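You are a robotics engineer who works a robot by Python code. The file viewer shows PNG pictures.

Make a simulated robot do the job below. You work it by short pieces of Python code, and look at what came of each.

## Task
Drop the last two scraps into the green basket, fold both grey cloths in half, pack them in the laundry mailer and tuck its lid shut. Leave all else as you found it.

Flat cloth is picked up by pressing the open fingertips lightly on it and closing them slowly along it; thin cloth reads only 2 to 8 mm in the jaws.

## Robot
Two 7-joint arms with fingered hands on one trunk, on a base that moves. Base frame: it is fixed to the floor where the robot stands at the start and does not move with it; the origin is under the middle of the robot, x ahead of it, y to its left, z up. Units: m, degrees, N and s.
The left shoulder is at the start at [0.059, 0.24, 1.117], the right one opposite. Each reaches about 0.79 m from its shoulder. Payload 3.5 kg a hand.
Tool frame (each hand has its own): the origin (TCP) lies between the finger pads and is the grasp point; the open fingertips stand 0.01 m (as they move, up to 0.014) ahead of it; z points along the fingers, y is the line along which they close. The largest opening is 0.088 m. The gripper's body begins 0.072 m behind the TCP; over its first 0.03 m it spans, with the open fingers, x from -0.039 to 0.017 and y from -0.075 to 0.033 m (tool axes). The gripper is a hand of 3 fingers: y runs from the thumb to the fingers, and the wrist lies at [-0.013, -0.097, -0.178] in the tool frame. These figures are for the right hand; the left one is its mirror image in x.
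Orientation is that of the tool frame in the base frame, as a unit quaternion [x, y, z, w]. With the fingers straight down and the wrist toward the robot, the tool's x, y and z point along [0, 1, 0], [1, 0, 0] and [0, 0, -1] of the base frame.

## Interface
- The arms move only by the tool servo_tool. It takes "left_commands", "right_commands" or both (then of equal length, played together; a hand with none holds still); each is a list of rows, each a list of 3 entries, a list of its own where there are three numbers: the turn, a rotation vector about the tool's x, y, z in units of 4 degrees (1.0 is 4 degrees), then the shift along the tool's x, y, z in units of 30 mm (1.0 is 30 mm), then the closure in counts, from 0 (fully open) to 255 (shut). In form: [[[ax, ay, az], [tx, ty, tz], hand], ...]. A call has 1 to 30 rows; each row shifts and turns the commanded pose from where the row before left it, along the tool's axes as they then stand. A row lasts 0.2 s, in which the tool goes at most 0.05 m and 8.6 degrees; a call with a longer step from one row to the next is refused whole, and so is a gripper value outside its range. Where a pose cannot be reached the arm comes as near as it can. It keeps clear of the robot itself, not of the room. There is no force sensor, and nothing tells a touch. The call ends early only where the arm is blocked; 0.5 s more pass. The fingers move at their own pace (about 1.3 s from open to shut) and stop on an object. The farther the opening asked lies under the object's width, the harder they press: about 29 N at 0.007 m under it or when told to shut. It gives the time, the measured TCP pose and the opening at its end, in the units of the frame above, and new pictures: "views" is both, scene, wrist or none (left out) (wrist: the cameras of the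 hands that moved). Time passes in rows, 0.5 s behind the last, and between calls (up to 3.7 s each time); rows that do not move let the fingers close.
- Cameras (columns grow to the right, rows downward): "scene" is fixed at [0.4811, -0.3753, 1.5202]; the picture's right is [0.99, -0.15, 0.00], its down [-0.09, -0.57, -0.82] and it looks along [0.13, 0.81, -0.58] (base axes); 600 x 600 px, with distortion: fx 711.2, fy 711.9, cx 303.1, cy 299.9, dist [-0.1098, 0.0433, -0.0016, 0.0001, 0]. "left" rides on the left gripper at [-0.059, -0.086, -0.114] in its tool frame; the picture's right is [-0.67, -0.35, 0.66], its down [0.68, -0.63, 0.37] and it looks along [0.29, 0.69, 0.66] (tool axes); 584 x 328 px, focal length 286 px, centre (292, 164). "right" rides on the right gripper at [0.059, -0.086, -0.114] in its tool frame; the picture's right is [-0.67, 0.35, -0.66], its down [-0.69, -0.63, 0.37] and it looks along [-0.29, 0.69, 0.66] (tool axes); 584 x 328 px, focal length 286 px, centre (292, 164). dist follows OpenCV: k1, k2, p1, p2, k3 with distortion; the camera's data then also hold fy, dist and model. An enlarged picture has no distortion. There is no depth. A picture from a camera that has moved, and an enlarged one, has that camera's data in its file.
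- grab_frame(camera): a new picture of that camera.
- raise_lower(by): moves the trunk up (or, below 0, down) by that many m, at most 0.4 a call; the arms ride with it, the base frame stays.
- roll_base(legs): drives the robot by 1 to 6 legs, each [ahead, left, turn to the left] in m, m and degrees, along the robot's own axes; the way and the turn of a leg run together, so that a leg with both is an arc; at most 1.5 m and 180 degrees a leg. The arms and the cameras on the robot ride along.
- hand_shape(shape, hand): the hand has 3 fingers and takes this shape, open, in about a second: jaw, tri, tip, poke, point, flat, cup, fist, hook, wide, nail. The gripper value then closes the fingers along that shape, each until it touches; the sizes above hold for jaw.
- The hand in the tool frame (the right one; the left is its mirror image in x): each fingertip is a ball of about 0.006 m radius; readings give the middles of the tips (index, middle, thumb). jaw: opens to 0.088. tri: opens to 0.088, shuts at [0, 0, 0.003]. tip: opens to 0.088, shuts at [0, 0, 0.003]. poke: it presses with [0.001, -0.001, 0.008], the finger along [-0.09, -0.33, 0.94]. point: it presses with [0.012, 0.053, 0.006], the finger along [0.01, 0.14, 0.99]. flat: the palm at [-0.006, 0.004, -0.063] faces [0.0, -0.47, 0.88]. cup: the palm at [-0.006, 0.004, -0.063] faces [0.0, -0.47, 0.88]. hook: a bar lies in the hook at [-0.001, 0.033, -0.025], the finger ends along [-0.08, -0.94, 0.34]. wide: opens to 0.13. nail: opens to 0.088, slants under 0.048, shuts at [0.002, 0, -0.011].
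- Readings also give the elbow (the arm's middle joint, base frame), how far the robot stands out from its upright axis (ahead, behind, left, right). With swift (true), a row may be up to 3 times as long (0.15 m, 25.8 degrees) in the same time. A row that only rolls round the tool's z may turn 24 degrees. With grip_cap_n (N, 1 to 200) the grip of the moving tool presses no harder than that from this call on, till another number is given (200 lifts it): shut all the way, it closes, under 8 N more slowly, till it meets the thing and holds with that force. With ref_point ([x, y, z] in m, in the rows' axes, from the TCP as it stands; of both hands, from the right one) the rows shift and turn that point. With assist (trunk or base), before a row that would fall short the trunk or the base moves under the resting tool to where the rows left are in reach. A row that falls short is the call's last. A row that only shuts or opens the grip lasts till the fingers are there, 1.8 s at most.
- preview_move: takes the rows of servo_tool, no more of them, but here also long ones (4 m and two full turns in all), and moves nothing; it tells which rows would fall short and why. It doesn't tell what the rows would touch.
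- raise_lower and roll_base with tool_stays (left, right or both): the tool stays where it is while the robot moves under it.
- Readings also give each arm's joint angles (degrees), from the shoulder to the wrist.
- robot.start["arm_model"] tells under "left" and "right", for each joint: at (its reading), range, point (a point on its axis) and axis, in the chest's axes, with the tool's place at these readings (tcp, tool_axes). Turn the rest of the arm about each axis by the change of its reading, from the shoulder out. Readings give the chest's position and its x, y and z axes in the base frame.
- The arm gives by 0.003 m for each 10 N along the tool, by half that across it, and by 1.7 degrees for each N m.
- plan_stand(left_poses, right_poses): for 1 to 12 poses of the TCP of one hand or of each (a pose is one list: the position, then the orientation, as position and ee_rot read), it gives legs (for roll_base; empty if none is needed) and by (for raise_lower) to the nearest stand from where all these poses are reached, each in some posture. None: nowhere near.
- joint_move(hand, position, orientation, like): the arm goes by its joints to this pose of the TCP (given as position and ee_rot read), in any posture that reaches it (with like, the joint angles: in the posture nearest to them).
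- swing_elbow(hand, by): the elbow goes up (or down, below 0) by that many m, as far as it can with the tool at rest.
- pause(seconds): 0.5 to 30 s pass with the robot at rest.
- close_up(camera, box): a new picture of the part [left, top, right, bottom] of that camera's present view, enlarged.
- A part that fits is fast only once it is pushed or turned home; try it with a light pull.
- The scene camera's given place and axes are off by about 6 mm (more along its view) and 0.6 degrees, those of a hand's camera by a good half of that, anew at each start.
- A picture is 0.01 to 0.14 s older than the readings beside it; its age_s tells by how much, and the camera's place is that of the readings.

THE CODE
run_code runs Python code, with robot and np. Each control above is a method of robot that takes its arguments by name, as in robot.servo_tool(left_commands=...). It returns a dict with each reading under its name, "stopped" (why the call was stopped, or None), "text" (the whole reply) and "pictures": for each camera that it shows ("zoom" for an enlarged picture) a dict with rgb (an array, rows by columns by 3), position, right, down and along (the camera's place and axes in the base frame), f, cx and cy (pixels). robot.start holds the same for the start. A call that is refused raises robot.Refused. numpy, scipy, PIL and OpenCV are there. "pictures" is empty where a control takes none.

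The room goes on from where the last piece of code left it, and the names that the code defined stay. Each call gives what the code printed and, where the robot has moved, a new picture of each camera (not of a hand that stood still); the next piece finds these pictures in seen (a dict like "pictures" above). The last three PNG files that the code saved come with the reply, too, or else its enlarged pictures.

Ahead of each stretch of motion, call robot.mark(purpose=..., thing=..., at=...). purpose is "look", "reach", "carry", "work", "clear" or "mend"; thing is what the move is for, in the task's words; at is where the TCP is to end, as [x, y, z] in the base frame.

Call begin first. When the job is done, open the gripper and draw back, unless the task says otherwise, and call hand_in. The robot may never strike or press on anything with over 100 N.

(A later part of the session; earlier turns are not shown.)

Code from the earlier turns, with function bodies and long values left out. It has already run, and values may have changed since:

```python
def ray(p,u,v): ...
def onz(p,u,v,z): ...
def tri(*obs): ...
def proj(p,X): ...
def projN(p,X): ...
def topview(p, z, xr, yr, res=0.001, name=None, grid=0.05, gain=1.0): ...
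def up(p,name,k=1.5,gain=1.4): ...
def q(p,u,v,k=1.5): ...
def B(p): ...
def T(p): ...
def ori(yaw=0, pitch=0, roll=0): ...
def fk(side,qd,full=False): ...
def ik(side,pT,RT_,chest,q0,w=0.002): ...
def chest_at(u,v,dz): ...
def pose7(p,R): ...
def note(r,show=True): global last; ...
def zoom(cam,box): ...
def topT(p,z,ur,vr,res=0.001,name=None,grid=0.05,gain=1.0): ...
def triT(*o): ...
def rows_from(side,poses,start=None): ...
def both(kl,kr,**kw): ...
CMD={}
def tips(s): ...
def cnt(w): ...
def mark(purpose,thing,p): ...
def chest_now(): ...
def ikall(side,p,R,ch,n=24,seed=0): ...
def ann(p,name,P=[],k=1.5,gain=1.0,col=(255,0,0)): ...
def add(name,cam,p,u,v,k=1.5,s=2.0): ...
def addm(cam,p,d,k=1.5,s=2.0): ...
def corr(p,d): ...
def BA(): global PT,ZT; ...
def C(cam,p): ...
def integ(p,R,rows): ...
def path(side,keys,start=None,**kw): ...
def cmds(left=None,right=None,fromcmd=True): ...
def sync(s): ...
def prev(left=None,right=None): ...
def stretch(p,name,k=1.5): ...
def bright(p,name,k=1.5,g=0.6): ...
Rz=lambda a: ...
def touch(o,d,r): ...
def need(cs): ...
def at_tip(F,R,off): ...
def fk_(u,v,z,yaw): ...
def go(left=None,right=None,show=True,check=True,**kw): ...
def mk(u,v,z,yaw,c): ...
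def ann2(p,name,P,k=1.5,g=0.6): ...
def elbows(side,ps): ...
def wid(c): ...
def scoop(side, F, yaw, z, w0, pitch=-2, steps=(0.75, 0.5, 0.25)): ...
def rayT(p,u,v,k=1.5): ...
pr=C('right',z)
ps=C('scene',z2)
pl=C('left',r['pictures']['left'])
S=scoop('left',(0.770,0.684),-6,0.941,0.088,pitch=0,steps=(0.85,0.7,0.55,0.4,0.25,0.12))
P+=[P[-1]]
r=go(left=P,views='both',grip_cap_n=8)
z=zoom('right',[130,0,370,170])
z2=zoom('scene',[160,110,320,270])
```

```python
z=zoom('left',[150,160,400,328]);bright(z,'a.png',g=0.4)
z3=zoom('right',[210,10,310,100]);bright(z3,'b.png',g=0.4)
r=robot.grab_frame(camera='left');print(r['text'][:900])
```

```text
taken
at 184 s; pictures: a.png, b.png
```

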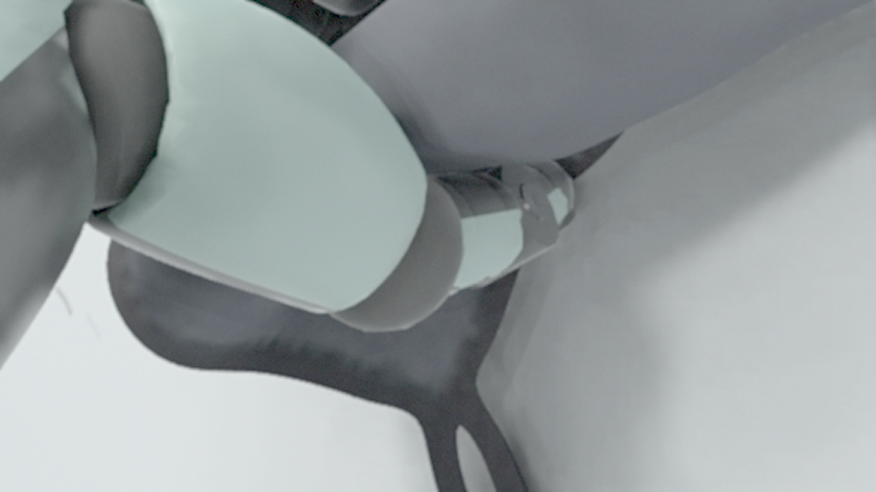

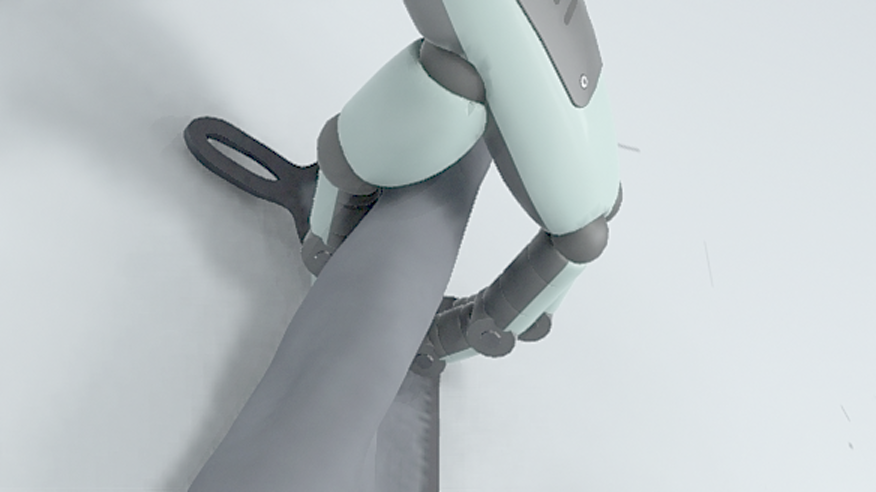

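```python
mark('mend','grey cloth',(0.765,0.685,0.985))
p0=CMD['left'][0]
P=[(p0+np.array([0,0,0.002]),ori(-6,0),255),(p0+np.array([0,0,0.004]),ori(-6,0),255),(p0+np.array([0,0,0.006]),ori(-6,1),255)]
P+=path('left',[((0.762,0.685,0.975),ori(-6,15),255),((0.765,0.685,0.985),ori(-6,38),255)],start=P[-1],v=0.012,w=6)
r=go(left=P,views='both',grip_cap_n=10)
z=zoom('right',[130,0,370,170]);bright(z,'a.png',g=0.5)
z2=zoom('scene',[160,110,320,270]);bright(z2,'c.png',g=0.5)
bright(r['pictures']['left'],'b.png',k=2,g=0.45)
```

```text
left p [0.7667 0.6846 0.9838] ypr [-5.8 37.8  0.3] w 0.0065 err [ 1.7 -0.4 -1.2] 0.4 q [14.9, 26.6, -29.7, 125.5, 1.7, -70.2, 64.0] el [0.4  0.91 0.96] 
   tips [[0.7752, 0.6769, 0.9874], [0.7751, 0.6925, 0.9877], [0.7638, 0.6837, 0.9809]]
at 187 s; pictures: scene, left, a.png, c.png, b.png
```

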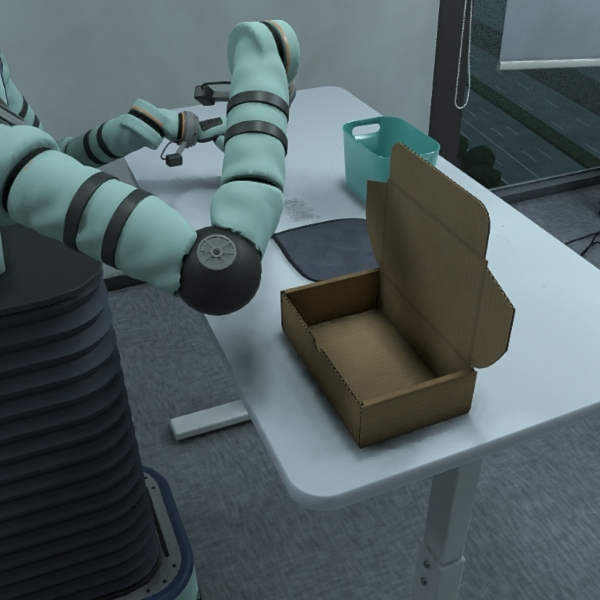

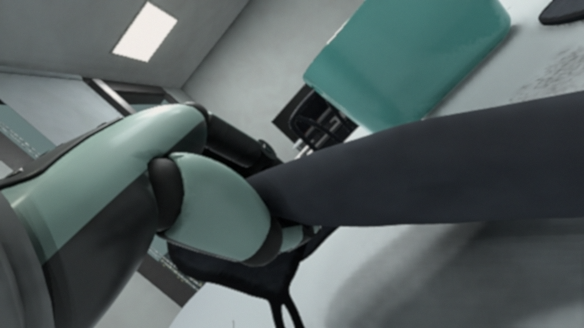

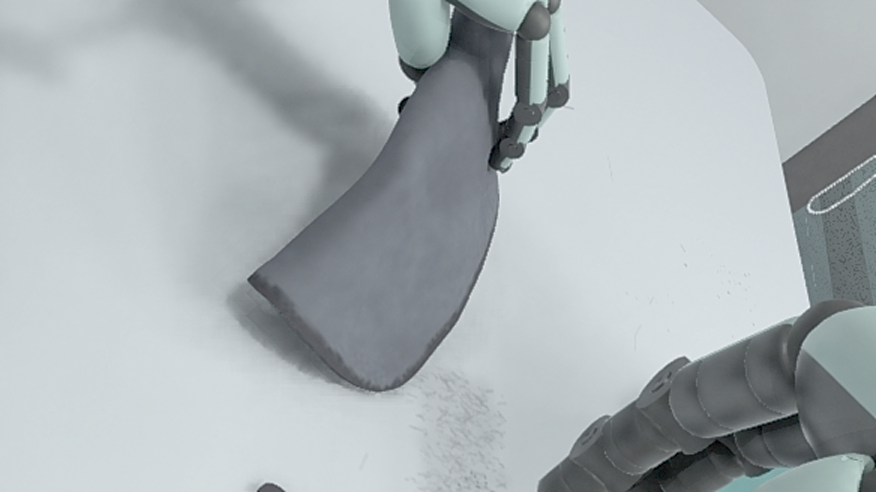

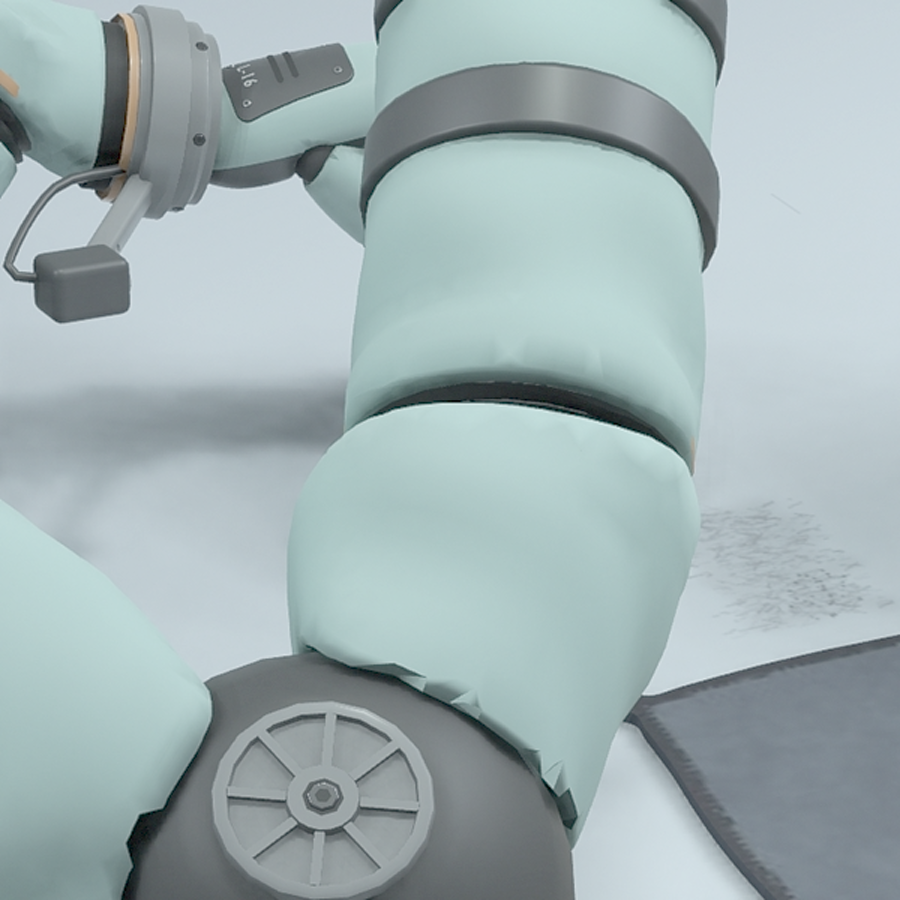

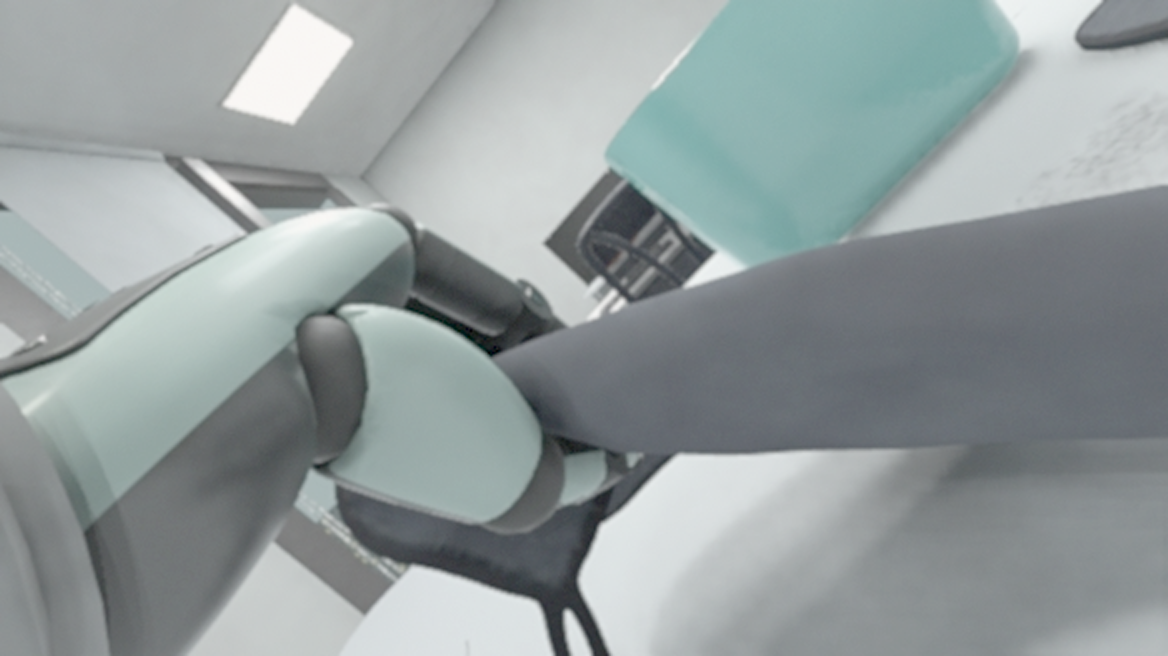

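```python
pl=C('left',r['pictures']['left']);pr=C('right',z)
th=tips('left')[2]
for nm,(u,v) in [('corner',(560,592)),('loopmid',(577,655)),('crease',(345,510)),('hem',(607,518))]:
    o,e=rayT(pl,u,v,2);print(nm)
    for t in (0.12,0.13,0.14,0.15,0.16,0.17,0.18):
        X=o+e*t;print('   ',t,X.round(3),round(np.linalg.norm(X-th),3))
o,e=rayT(pr,403,103)
for zz in (0.93,0.94,0.95,0.96,0.97,0.98):
    X=o+e*(zz-o[2])/e[2];print('   ',X.round(3),round(np.linalg.norm(X-th),3))
z3=zoom('right',[210,10,310,100]);bright(z3,'b.png',g=0.4)
z4=zoom('left',[150,180,400,328]);bright(z4,'a.png',g=0.35)
```

```text
corner
    0.12 [0.725 0.701 0.979] 0.043
    0.13 [0.733 0.706 0.976] 0.039
    0.14 [0.741 0.711 0.973] 0.037
    0.15 [0.749 0.716 0.969] 0.038
    0.16 [0.757 0.721 0.966] 0.041
    0.17 [0.765 0.726 0.963] 0.046
    0.18 [0.773 0.731 0.959] 0.053
loopmid
    0.12 [0.718 0.705 0.971] 0.051
    0.13 [0.726 0.71  0.967] 0.048
    0.14 [0.733 0.715 0.963] 0.047
    0.15 [0.741 0.721 0.959] 0.049
    0.16 [0.748 0.726 0.955] 0.052
    0.17 [0.756 0.731 0.951] 0.057
    0.18 [0.763 0.736 0.947] 0.063
crease
    0.12 [0.723 0.716 1.02 ] 0.065
    0.13 [0.731 0.722 1.02 ] 0.064
    0.14 [0.739 0.728 1.02 ] 0.064
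    0.15 [0.747 0.735 1.02 ] 0.066
    0.16 [0.754 0.741 1.02 ] 0.07
    0.17 [0.762 0.747 1.02 ] 0.074
    0.18 [0.77  0.753 1.02 ] 0.08
hem
    0.12 [0.733 0.687 0.981] 0.031
    0.13 [0.741 0.691 0.977] 0.024
    0.14 [0.75  0.695 0.974] 0.019
    0.15 [0.759 0.699 0.971] 0.019
    0.16 [0.767 0.702 0.968] 0.023
    0.17 [0.776 0.706 0.964] 0.03
    0.18 [0.785 0.71  0.961] 0.039
    [0.754 0.755 0.93 ] 0.088
    [0.748 0.741 0.94 ] 0.072
    [0.743 0.727 0.95 ] 0.057
    [0.738 0.713 0.96 ] 0.045
    [0.733 0.7   0.97 ] 0.037
    [0.728 0.686 0.98 ] 0.036
at 187 s; pictures: b.png, a.png
```

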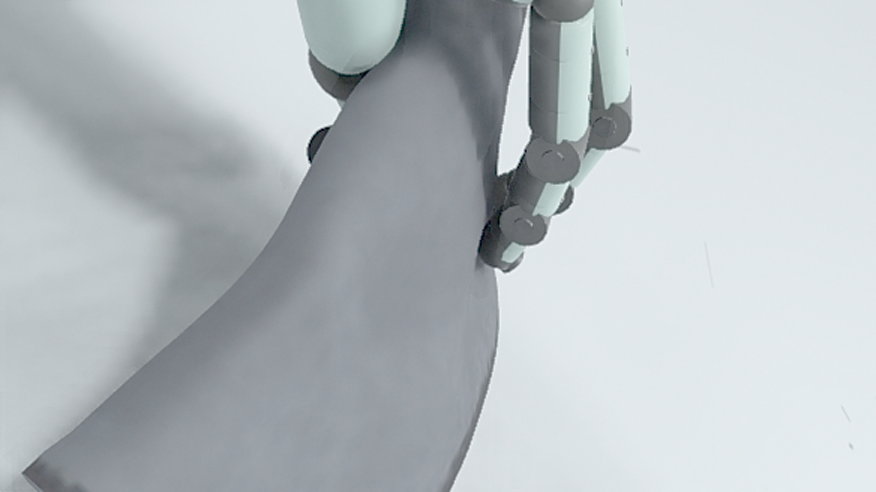

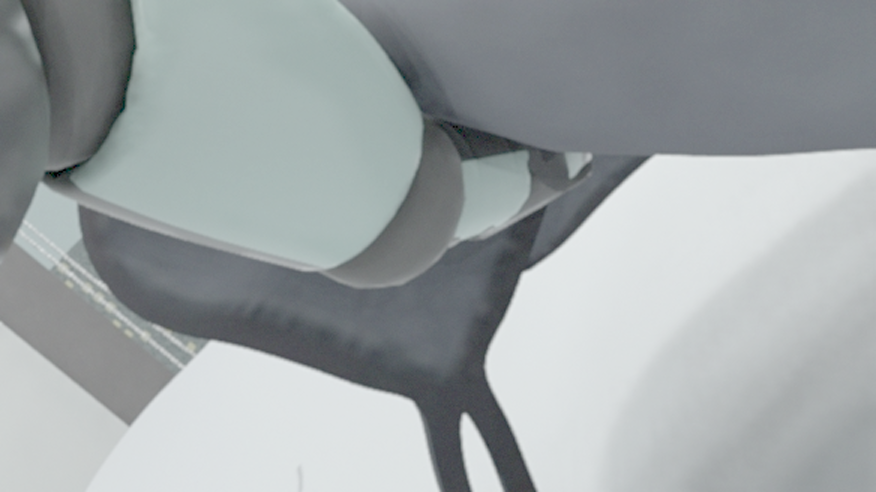

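```python
mark('work','grey cloth',(0.752,0.677,0.946))
Rr=ori(-4,39);yv=Rr[:,1]
pA=np.array([0.752,0.677,0.946])
P=path('left',[((0.760,0.682,0.962),ori(-5,43),255),(pA,Rr,255)],v=0.012,w=6)
P+=[(pA+yv*0.003,Rr,cnt(0.014)),(pA+yv*0.007,Rr,cnt(0.022)),(pA+yv*0.011,Rr,cnt(0.030))]
pB=P[-1][0]
P+=path('left',[(pB+np.array([0.012,0.035,0]),Rr,cnt(0.030))],start=P[-1],v=0.012,w=6)
r=go(left=P,views='both')
z=zoom('right',[130,0,370,170]);bright(z,'a.png',g=0.5)
z2=zoom('scene',[160,110,320,270]);bright(z2,'c.png',g=0.5)
bright(r['pictures']['left'],'b.png',k=2,g=0.45)
```

```text
left p [0.7741 0.7121 0.9514] ypr [-3.7 38.7  0.2] w 0.0306 err [ 1.6  0.7 -1.5] 0.4 q [11.2, 28.8, -28.9, 120.9, -5.6, -60.9, 66.6] el [0.38 0.92 0.96] 
   tips [[0.7924, 0.7052, 0.9622], [0.793, 0.7206, 0.9617], [0.7583, 0.7131, 0.9366]]
at 190 s; pictures: scene, left, a.png, c.png, b.png
```

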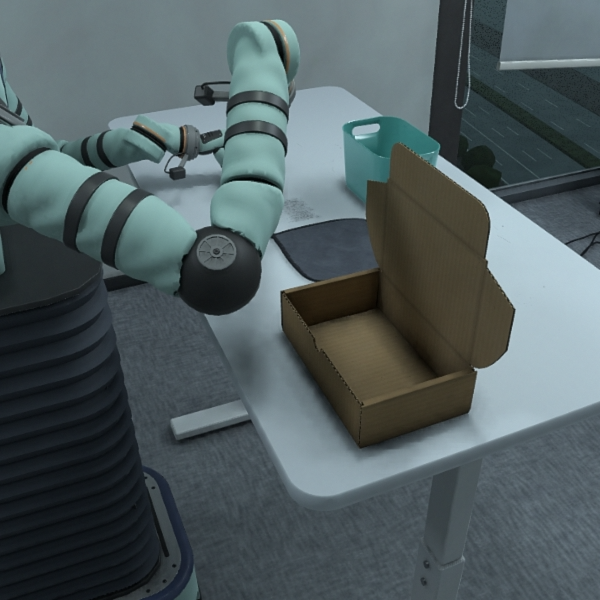

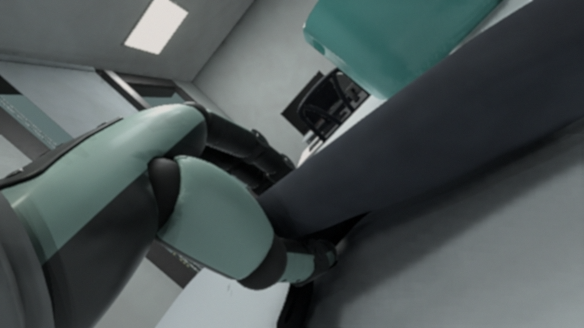

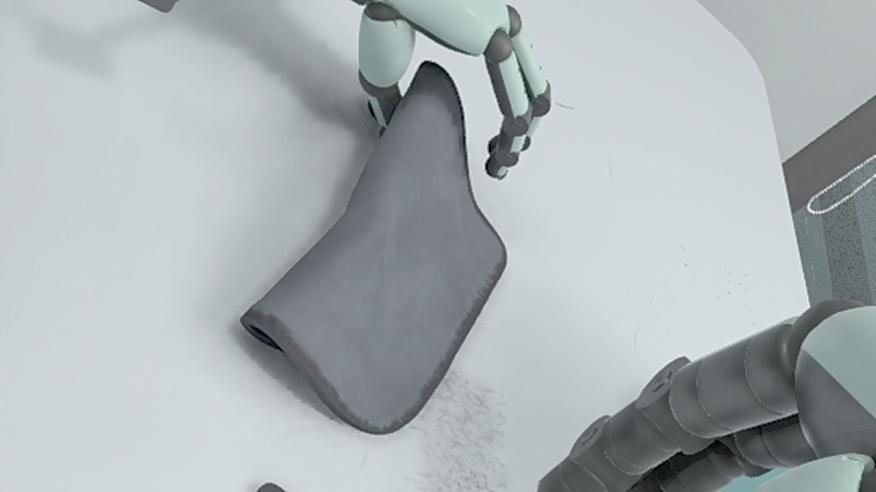

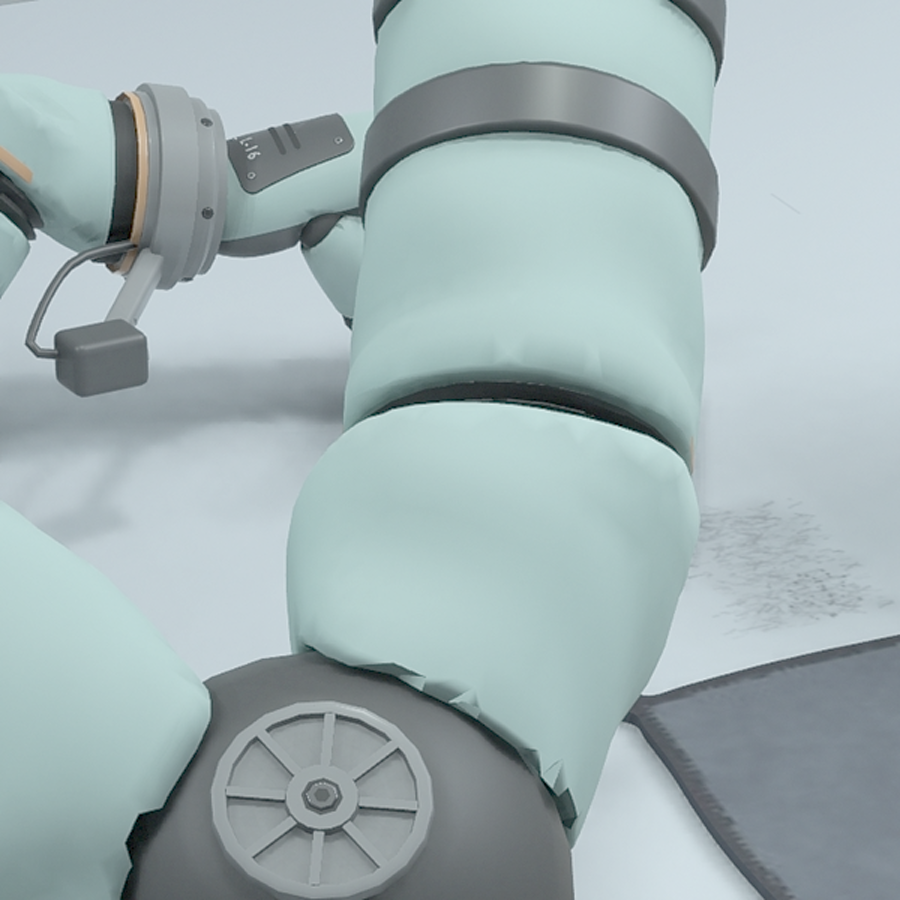

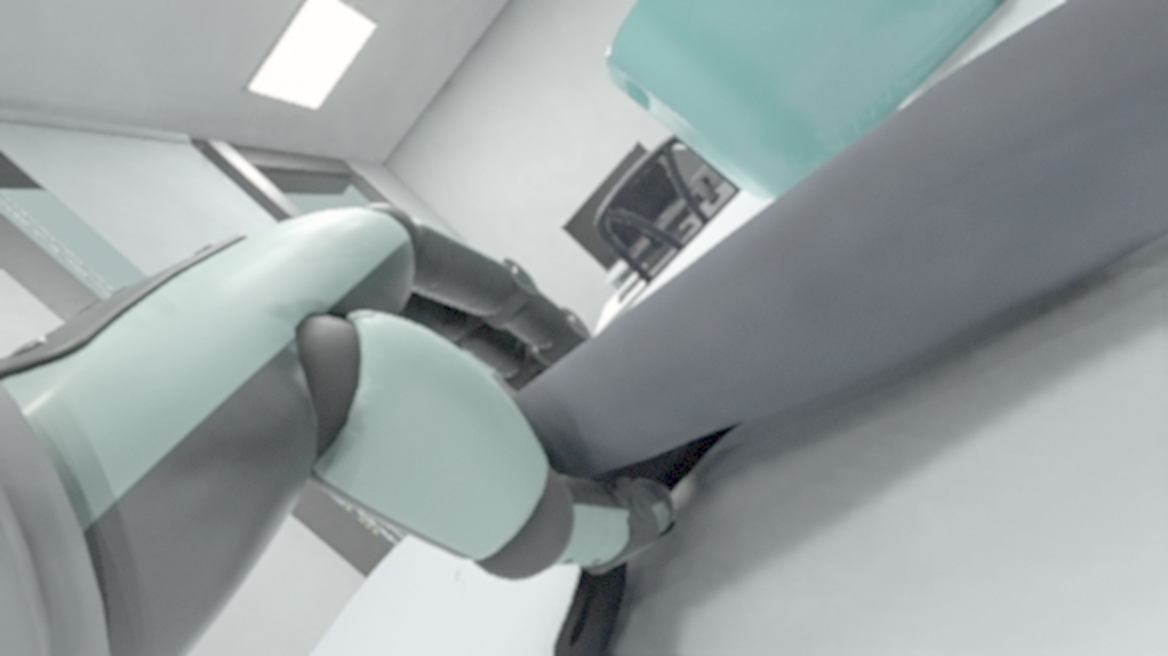

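```python
pl=C('left',r['pictures']['left']);pr=C('right',z)
topT(pr,0.933,(0.64,0.86),(0.50,0.80),0.0004,'a.png',0.02,1.6)
z3=zoom('right',[200,10,310,110]);bright(z3,'b.png',g=0.4)
z4=zoom('left',[200,170,420,328]);bright(z4,'c.png',g=0.35)
print('top',triT(q(pr,430,62),q(pl,520,392,2)))
for nm,(u,v) in [('loopbase',(605,570)),('loop',(580,650)),('hem',(675,488)),('hem2',(737,426))]:
    print(nm,T(onz(*q(pl,u,v,2),0.931)).round(3))
o,e=rayT(pr,430,62)
for zz in (0.95,0.96,0.97,0.98,0.99):
    X=o+e*(zz-o[2])/e[2];print('   ',X.round(3))
```

```text
top (array([0.7362, 0.7079, 0.9831]), [0.0067, 0.0067])
loopbase [0.76  0.732 0.931]
loop [0.739 0.738 0.931]
hem [0.769 0.708 0.931]
hem2 [0.771 0.686 0.931]
    [0.757 0.771 0.95 ]
    [0.751 0.756 0.96 ]
    [0.746 0.74  0.97 ]
    [0.74  0.725 0.98 ]
    [0.734 0.709 0.99 ]
at 190 s; pictures: a.png, b.png, c.png
```

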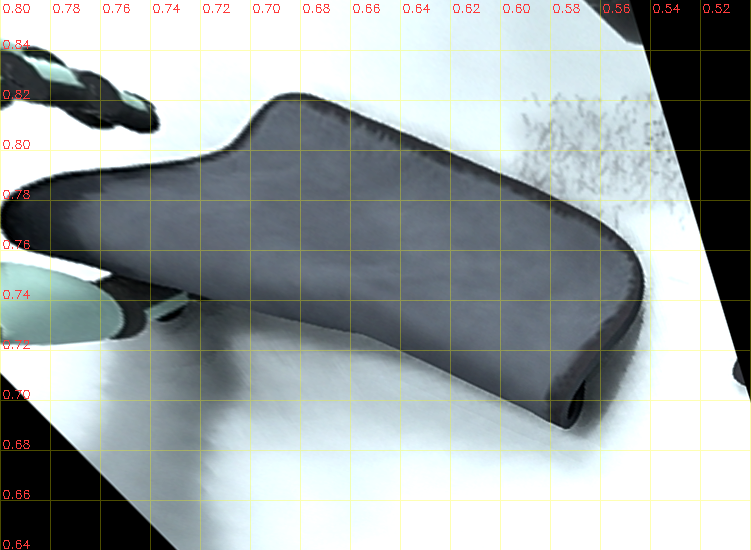

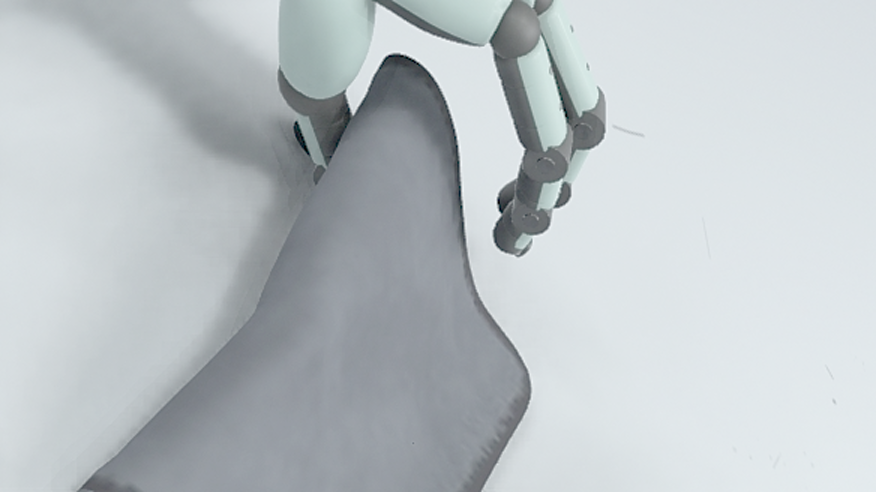

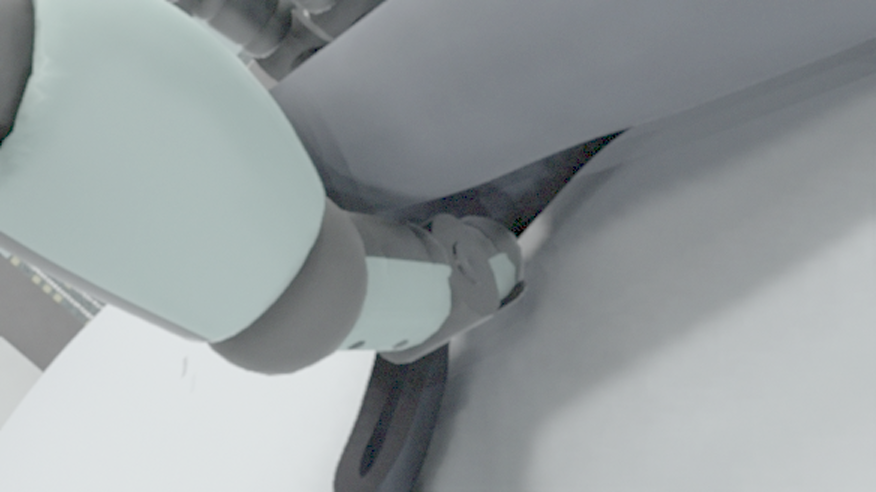

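```python
ya=np.radians(-22.4);ea=np.array([np.cos(ya),np.sin(ya),0]);eb=np.array([-np.sin(ya),np.cos(ya),0])
P0=np.array([0.80,0.622,0])
def thumb_pose(tip,R,w):
    return np.array(tip)-R@np.array([0,-(w/2+0.0065),0.003])
th=tips('left')[2];print('thumb a,b',(th-P0)@ea,(th-P0)@eb)
Rr=ori(68,20);pinT=P0-0.009*ea+np.array([0,0,0.9385]);pR=thumb_pose(pinT,Rr,0.001)
KR=[(pR+np.array([-0.02,-0.05,0.08]),ori(66,16),250),(pR+np.array([0,0,0.025]),Rr,250),(pR,Rr,250)]
PR=path('right',KR,v=0.03,w=7)
t0=th+np.array([-0.001,-0.001,0.0018])
RL=ori(-60,36)
PL=[(thumb_pose(t0,ori(y,39-3*(y+4)/-56),0.03),ori(y,39-3*(y+4)/-56),cnt(0.03)) for y in np.linspace(-4,-60,len(PR)+1)[1:]]
print(len(PR),CMD['left'][0],PL[0][0])
PL2=[(thumb_pose(t0+ea*s+eb*s*0.05,RL,0.03),RL,cnt(0.03)) for s in np.linspace(0,0.06,7)[1:]]
print(prev(left=PL+PL2,right=PR+[PR[-1]]*len(PL2)))
```

```text
thumb a,b -0.07330519189887243 0.06833457516434802
12 [0.7725 0.7114 0.9529] [0.772  0.7099 0.9542]
True
at 190 s; pictures: scene
```

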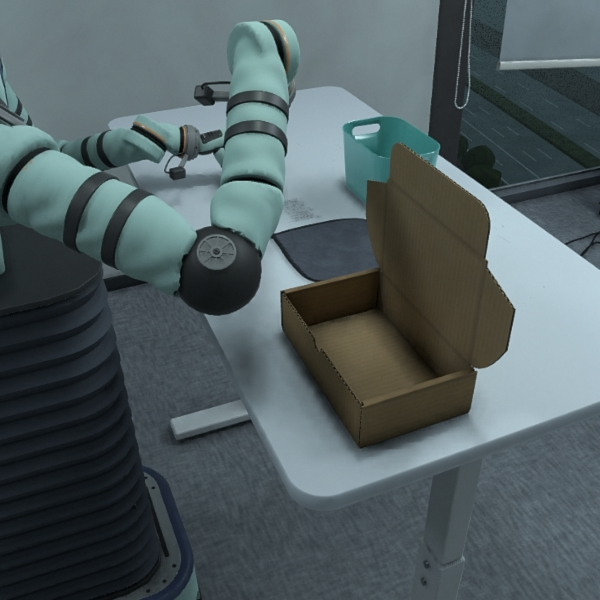

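```python
mark('mend','grey cloth',pR)
r=go(left=PL,right=PR,views='both')
bright(r['pictures']['right'],'a.png',k=2,g=0.5)
z2=zoom('scene',[200,110,360,270]);bright(z2,'c.png',g=0.5)
bright(r['pictures']['left'],'b.png',k=2,g=0.45)
```

```text
left p [0.7674 0.6985 0.9517] ypr [-59.9  35.8  -0.1] w 0.0306 err [ 2.3 -0.  -1.8] 0.3 q [54.4, 69.2, -76.9, 102.2, 15.9, 16.2, 46.0] el [0.49 1.03 1.17] 
   tips [[0.7721, 0.679, 0.9615], [0.7852, 0.6871, 0.9609], [0.759, 0.7128, 0.9378]]
right p [0.7952 0.6309 0.9451] ypr [68.1 19.9 -0.1] w 0.0016 err [1.4 0.4 1.4] 0.2 q [46.1, 12.0, -33.2, 81.3, 75.2, -64.1, -9.4] el [0.54 0.3  1.02] 
   tips [[0.7932, 0.6395, 0.9448], [0.8061, 0.6351, 0.9443], [0.7935, 0.6255, 0.9407]]
at 193 s; pictures: scene, right, left, a.png, c.png, b.png
```

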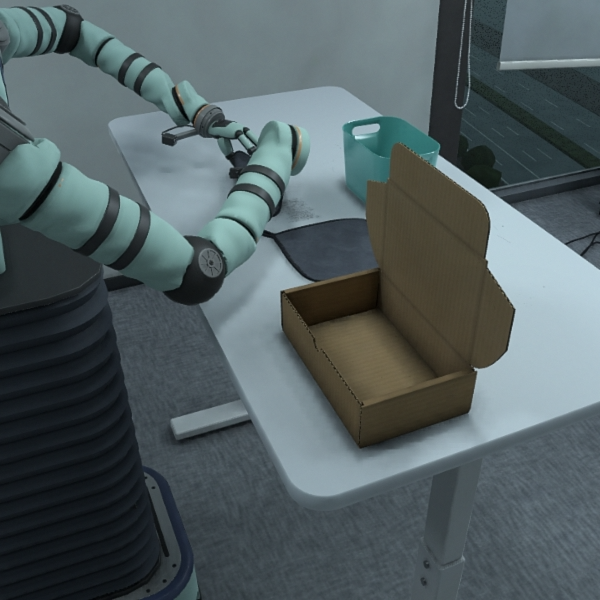

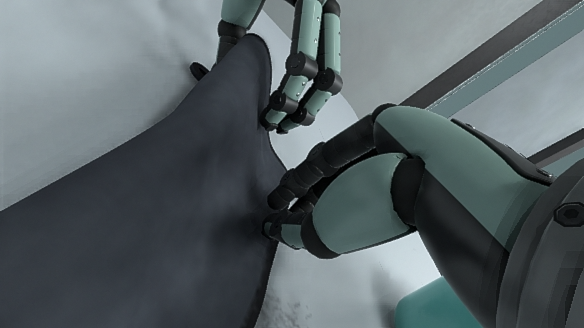

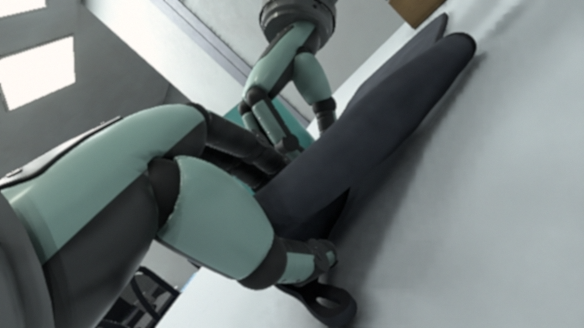

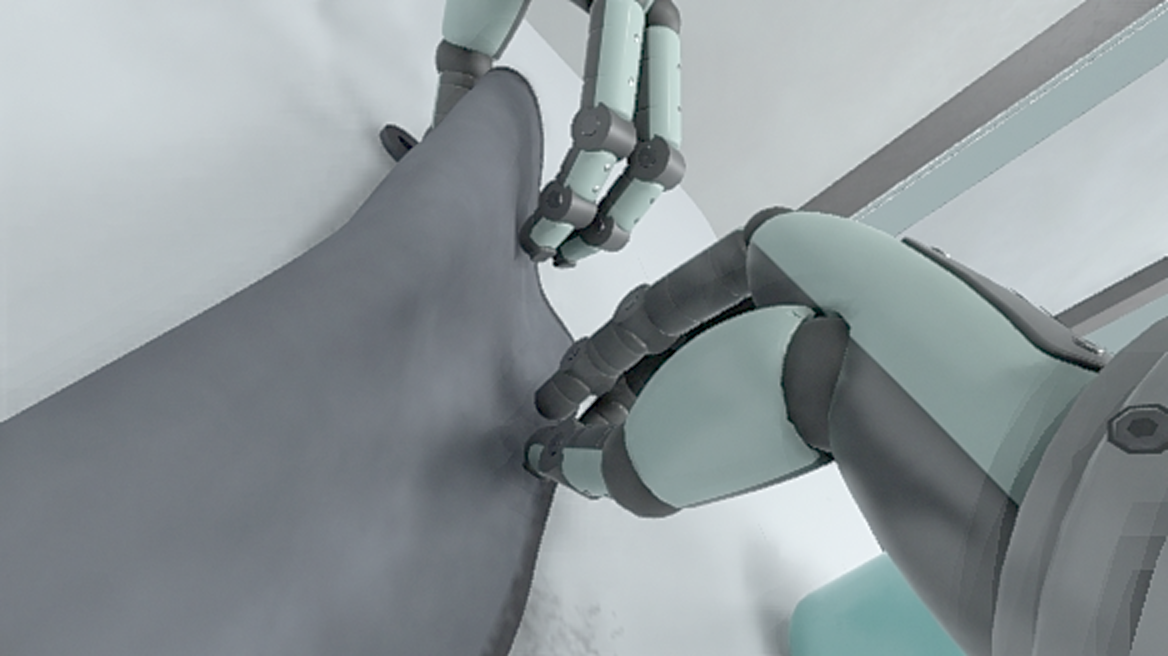

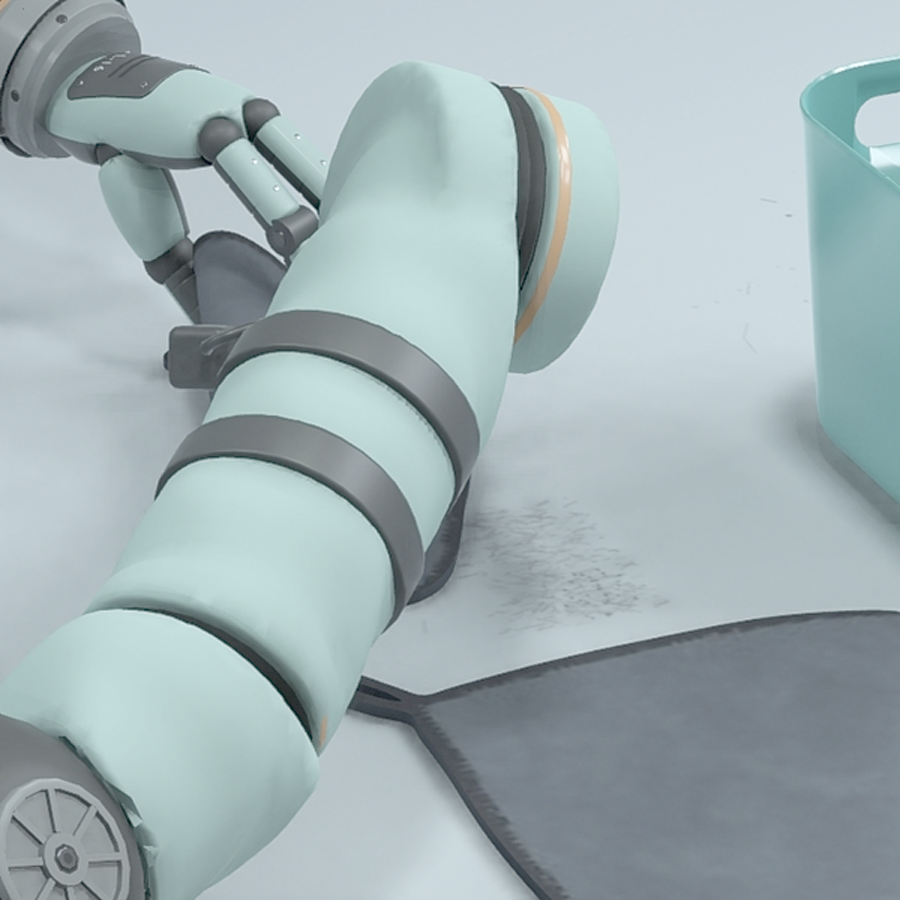

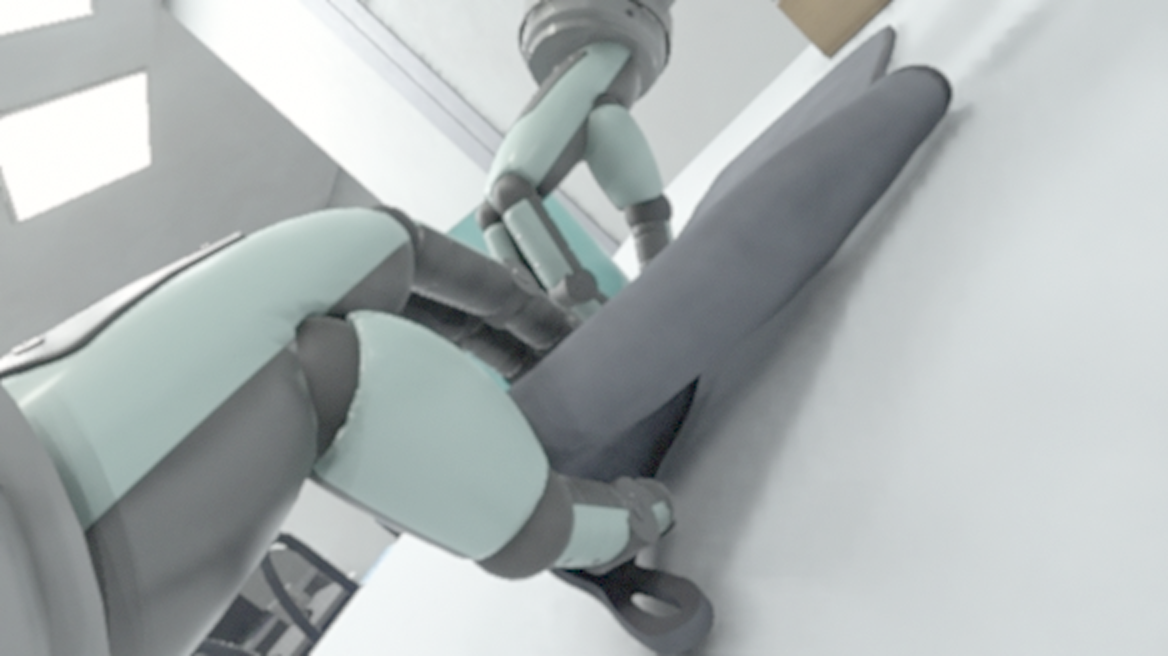

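```python
mark('mend','grey cloth',PL2[-1][0])
r=go(left=PL2,views='both')
pr=robot.grab_frame(camera='right')['pictures']['right']
bright(pr,'a.png',k=2,g=0.5)
z2=zoom('scene',[200,110,360,270]);bright(z2,'c.png',g=0.5)
bright(r['pictures']['left'],'b.png',k=2,g=0.45)
```

```text
left p [0.8246 0.678  0.952 ] ypr [-59.9  35.9  -0.1] w 0.0306 err [ 2.9 -0.5 -1.5] 0.2 q [63.3, 60.4, -82.9, 88.6, 14.0, 20.6, 50.4] el [0.53 0.99 1.17] 
   tips [[0.8294, 0.6585, 0.9619], [0.8425, 0.6666, 0.9613], [0.8162, 0.6923, 0.9381]]
at 195 s; pictures: scene, left, a.png, c.png, b.png
```

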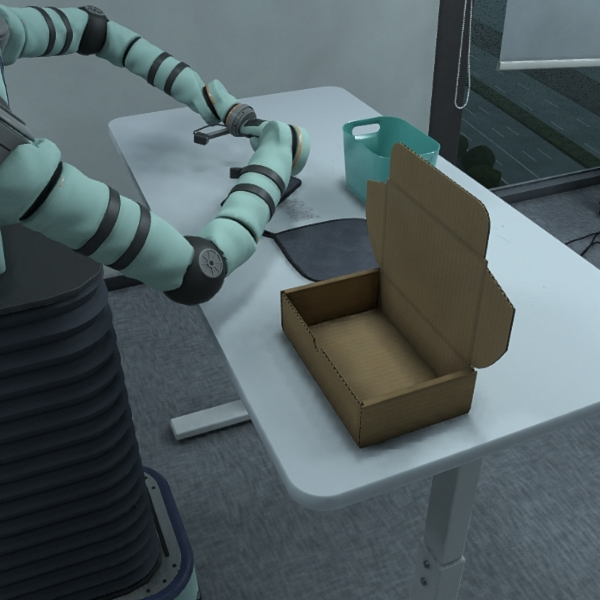

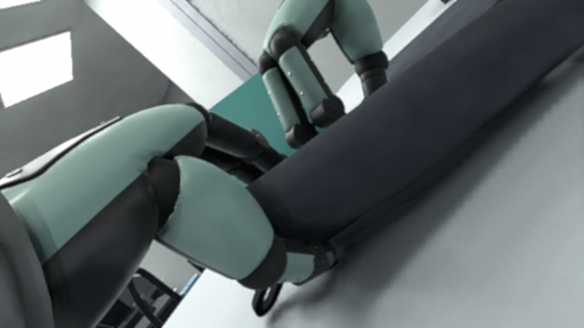

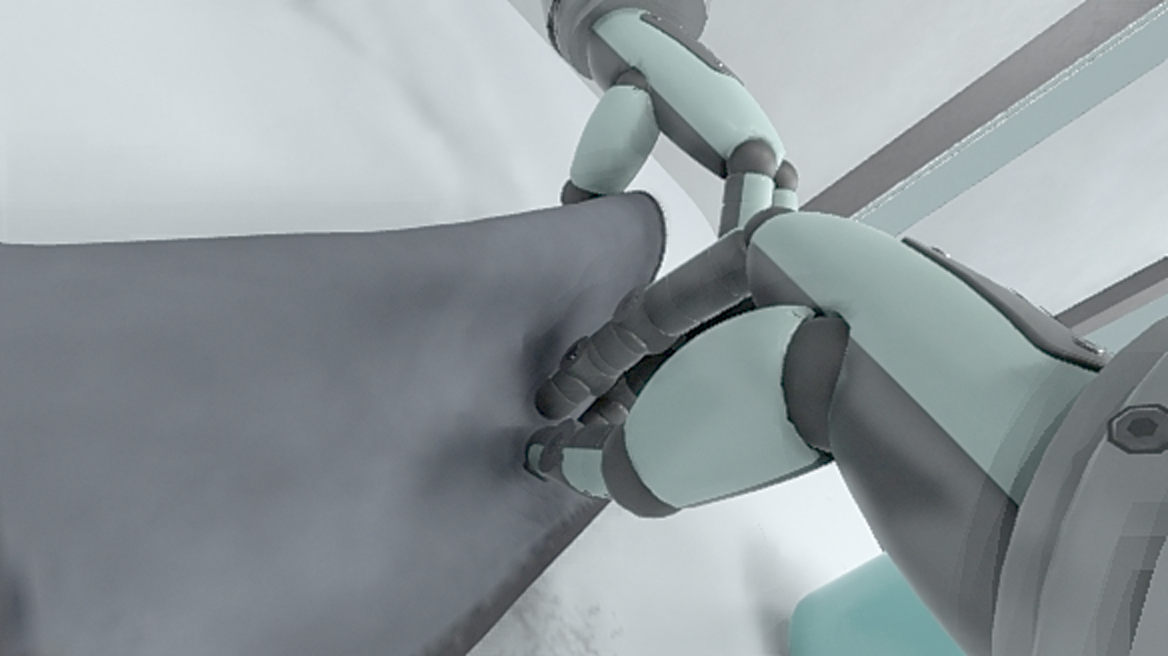

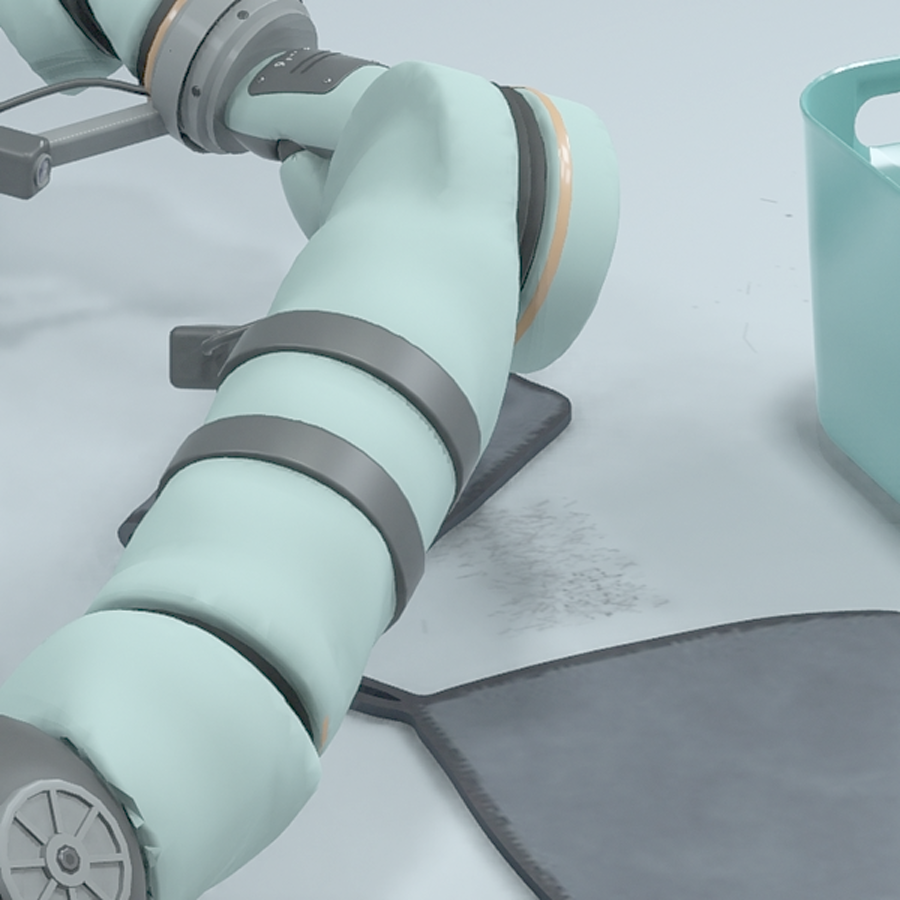

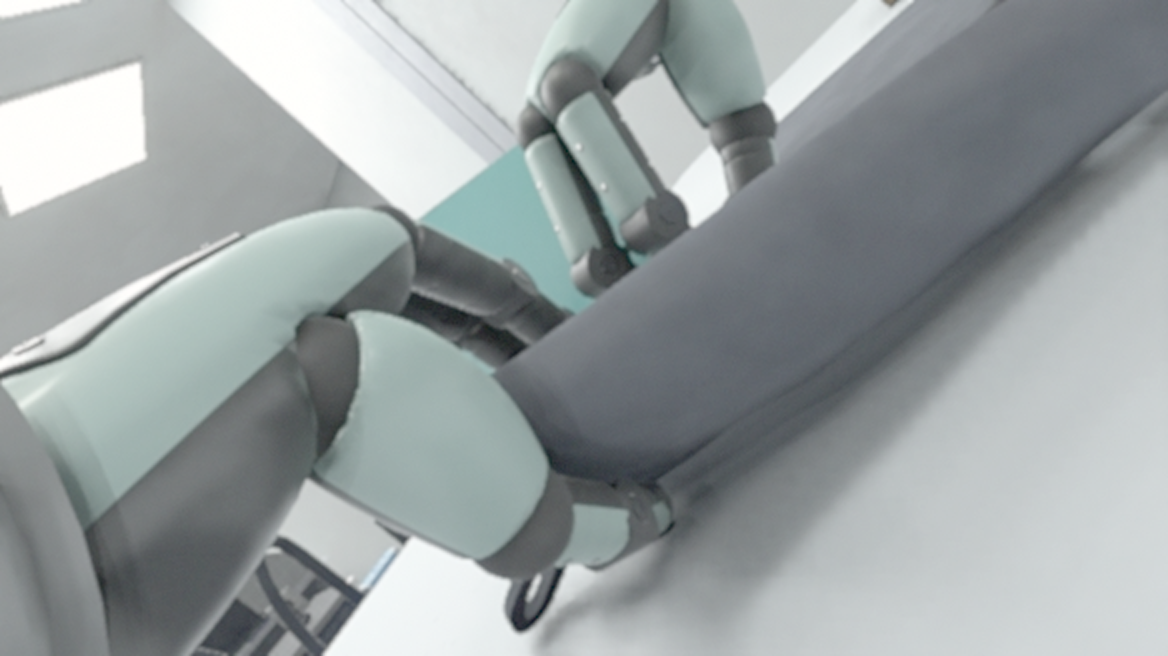

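```python
prc=C('right',pr);plc=C('left',r['pictures']['left']);ps=C('scene',z2)
print('farleft',T(onz(*q(ps,570,405),0.935)).round(3),'edge',T(onz(*q(ps,445,538),0.933)).round(3),'creaseR',T(onz(*q(ps,120,535),0.938)).round(3))
for nm,(u,v) in [('edge1',(605,503)),('edge2',(468,655))]: print(nm,T(onz(*q(prc,u,v,2),0.933)).round(3))
print('top',triT(q(prc,645,192,2),q(plc,500,372,2)))
print('looptip',T(onz(*q(plc,520,628,2),0.94)).round(3))
z4=zoom('left',[220,170,420,328]);bright(z4,'c.png',g=0.35)
z5=zoom('scene',[270,160,330,220]);bright(z5,'a.png',g=0.5)
z6=zoom('right',[180,200,340,328]);bright(z6,'b.png',g=0.5)
```

```text
farleft [0.847 0.646 0.935] edge [0.774 0.577 0.933] creaseR [0.677 0.612 0.938]
edge1 [0.821 0.622 0.933]
edge2 [0.769 0.576 0.933]
top (array([0.798 , 0.7015, 0.9862]), [0.0018, 0.0018])
looptip [0.843 0.72  0.94 ]
at 195 s; pictures: c.png, a.png, b.png
```

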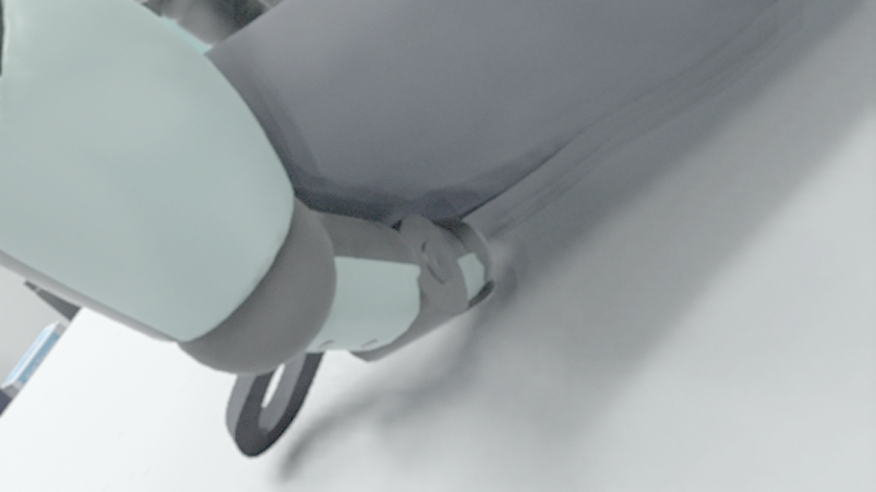

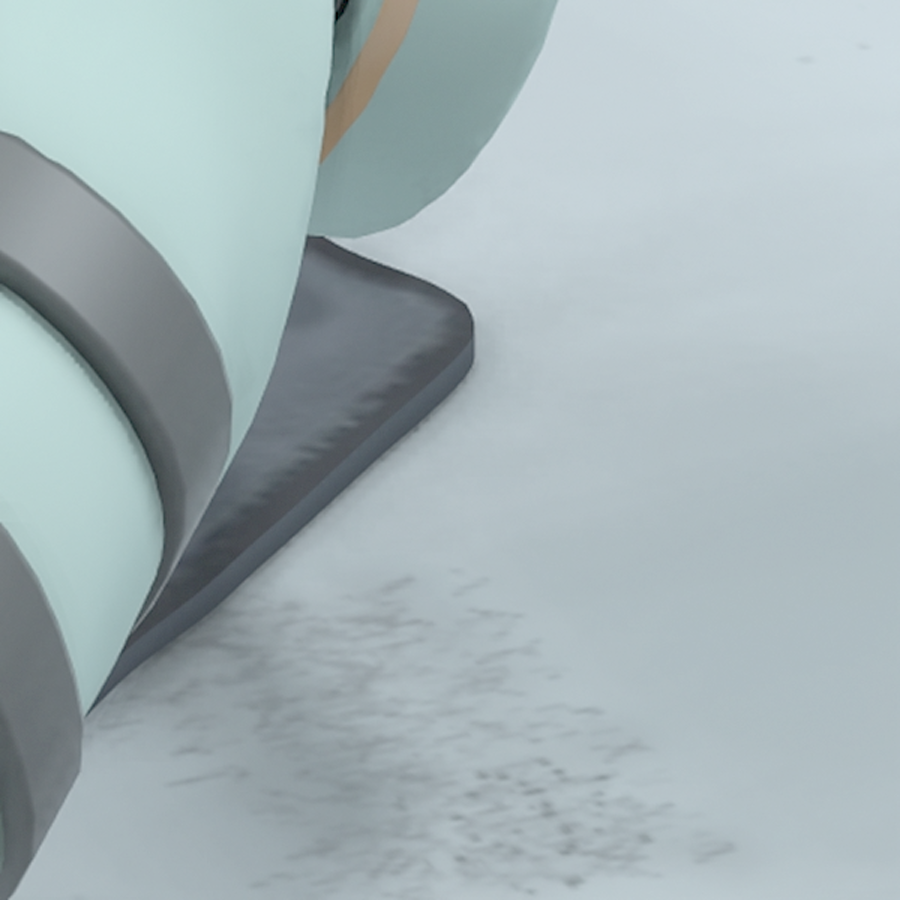

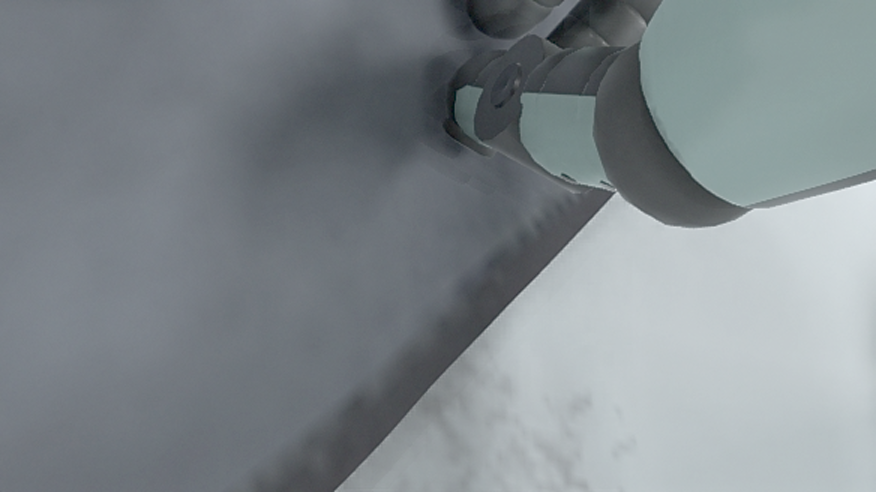

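```python
ya=np.radians(-48.5);ea=np.array([np.cos(ya),np.sin(ya),0]);eb=np.array([-np.sin(ya),np.cos(ya),0])
p0=CMD['left'][0]
mark('work','grey cloth',p0-ea*0.075)
P=path('left',[(p0-ea*0.03-eb*0.002,RL,cnt(0.03)),(p0-ea*0.075-eb*0.006+np.array([0,0,-0.002]),ori(-58,31),cnt(0.03))],v=0.014,w=6)
r=go(left=P,views='both')
pr=robot.grab_frame(camera='right')['pictures']['right']
bright(pr,'a.png',k=2,g=0.5)
z2=zoom('scene',[200,110,360,270]);bright(z2,'c.png',g=0.5)
bright(r['pictures']['left'],'b.png',k=2,g=0.45)
```

```text
left p [0.7705 0.7306 0.9504] ypr [-58.   30.6  -0.1] w 0.0306 err [ 2.9 -0.1 -1.1] 0.4 q [60.4, 73.3, -84.1, 102.3, 14.7, 15.8, 51.1] el [0.49 1.04 1.2 ] 
   tips [[0.7763, 0.7105, 0.9584], [0.7891, 0.7191, 0.9579], [0.7609, 0.7456, 0.938]]
at 197 s; pictures: scene, left, a.png, c.png, b.png
```

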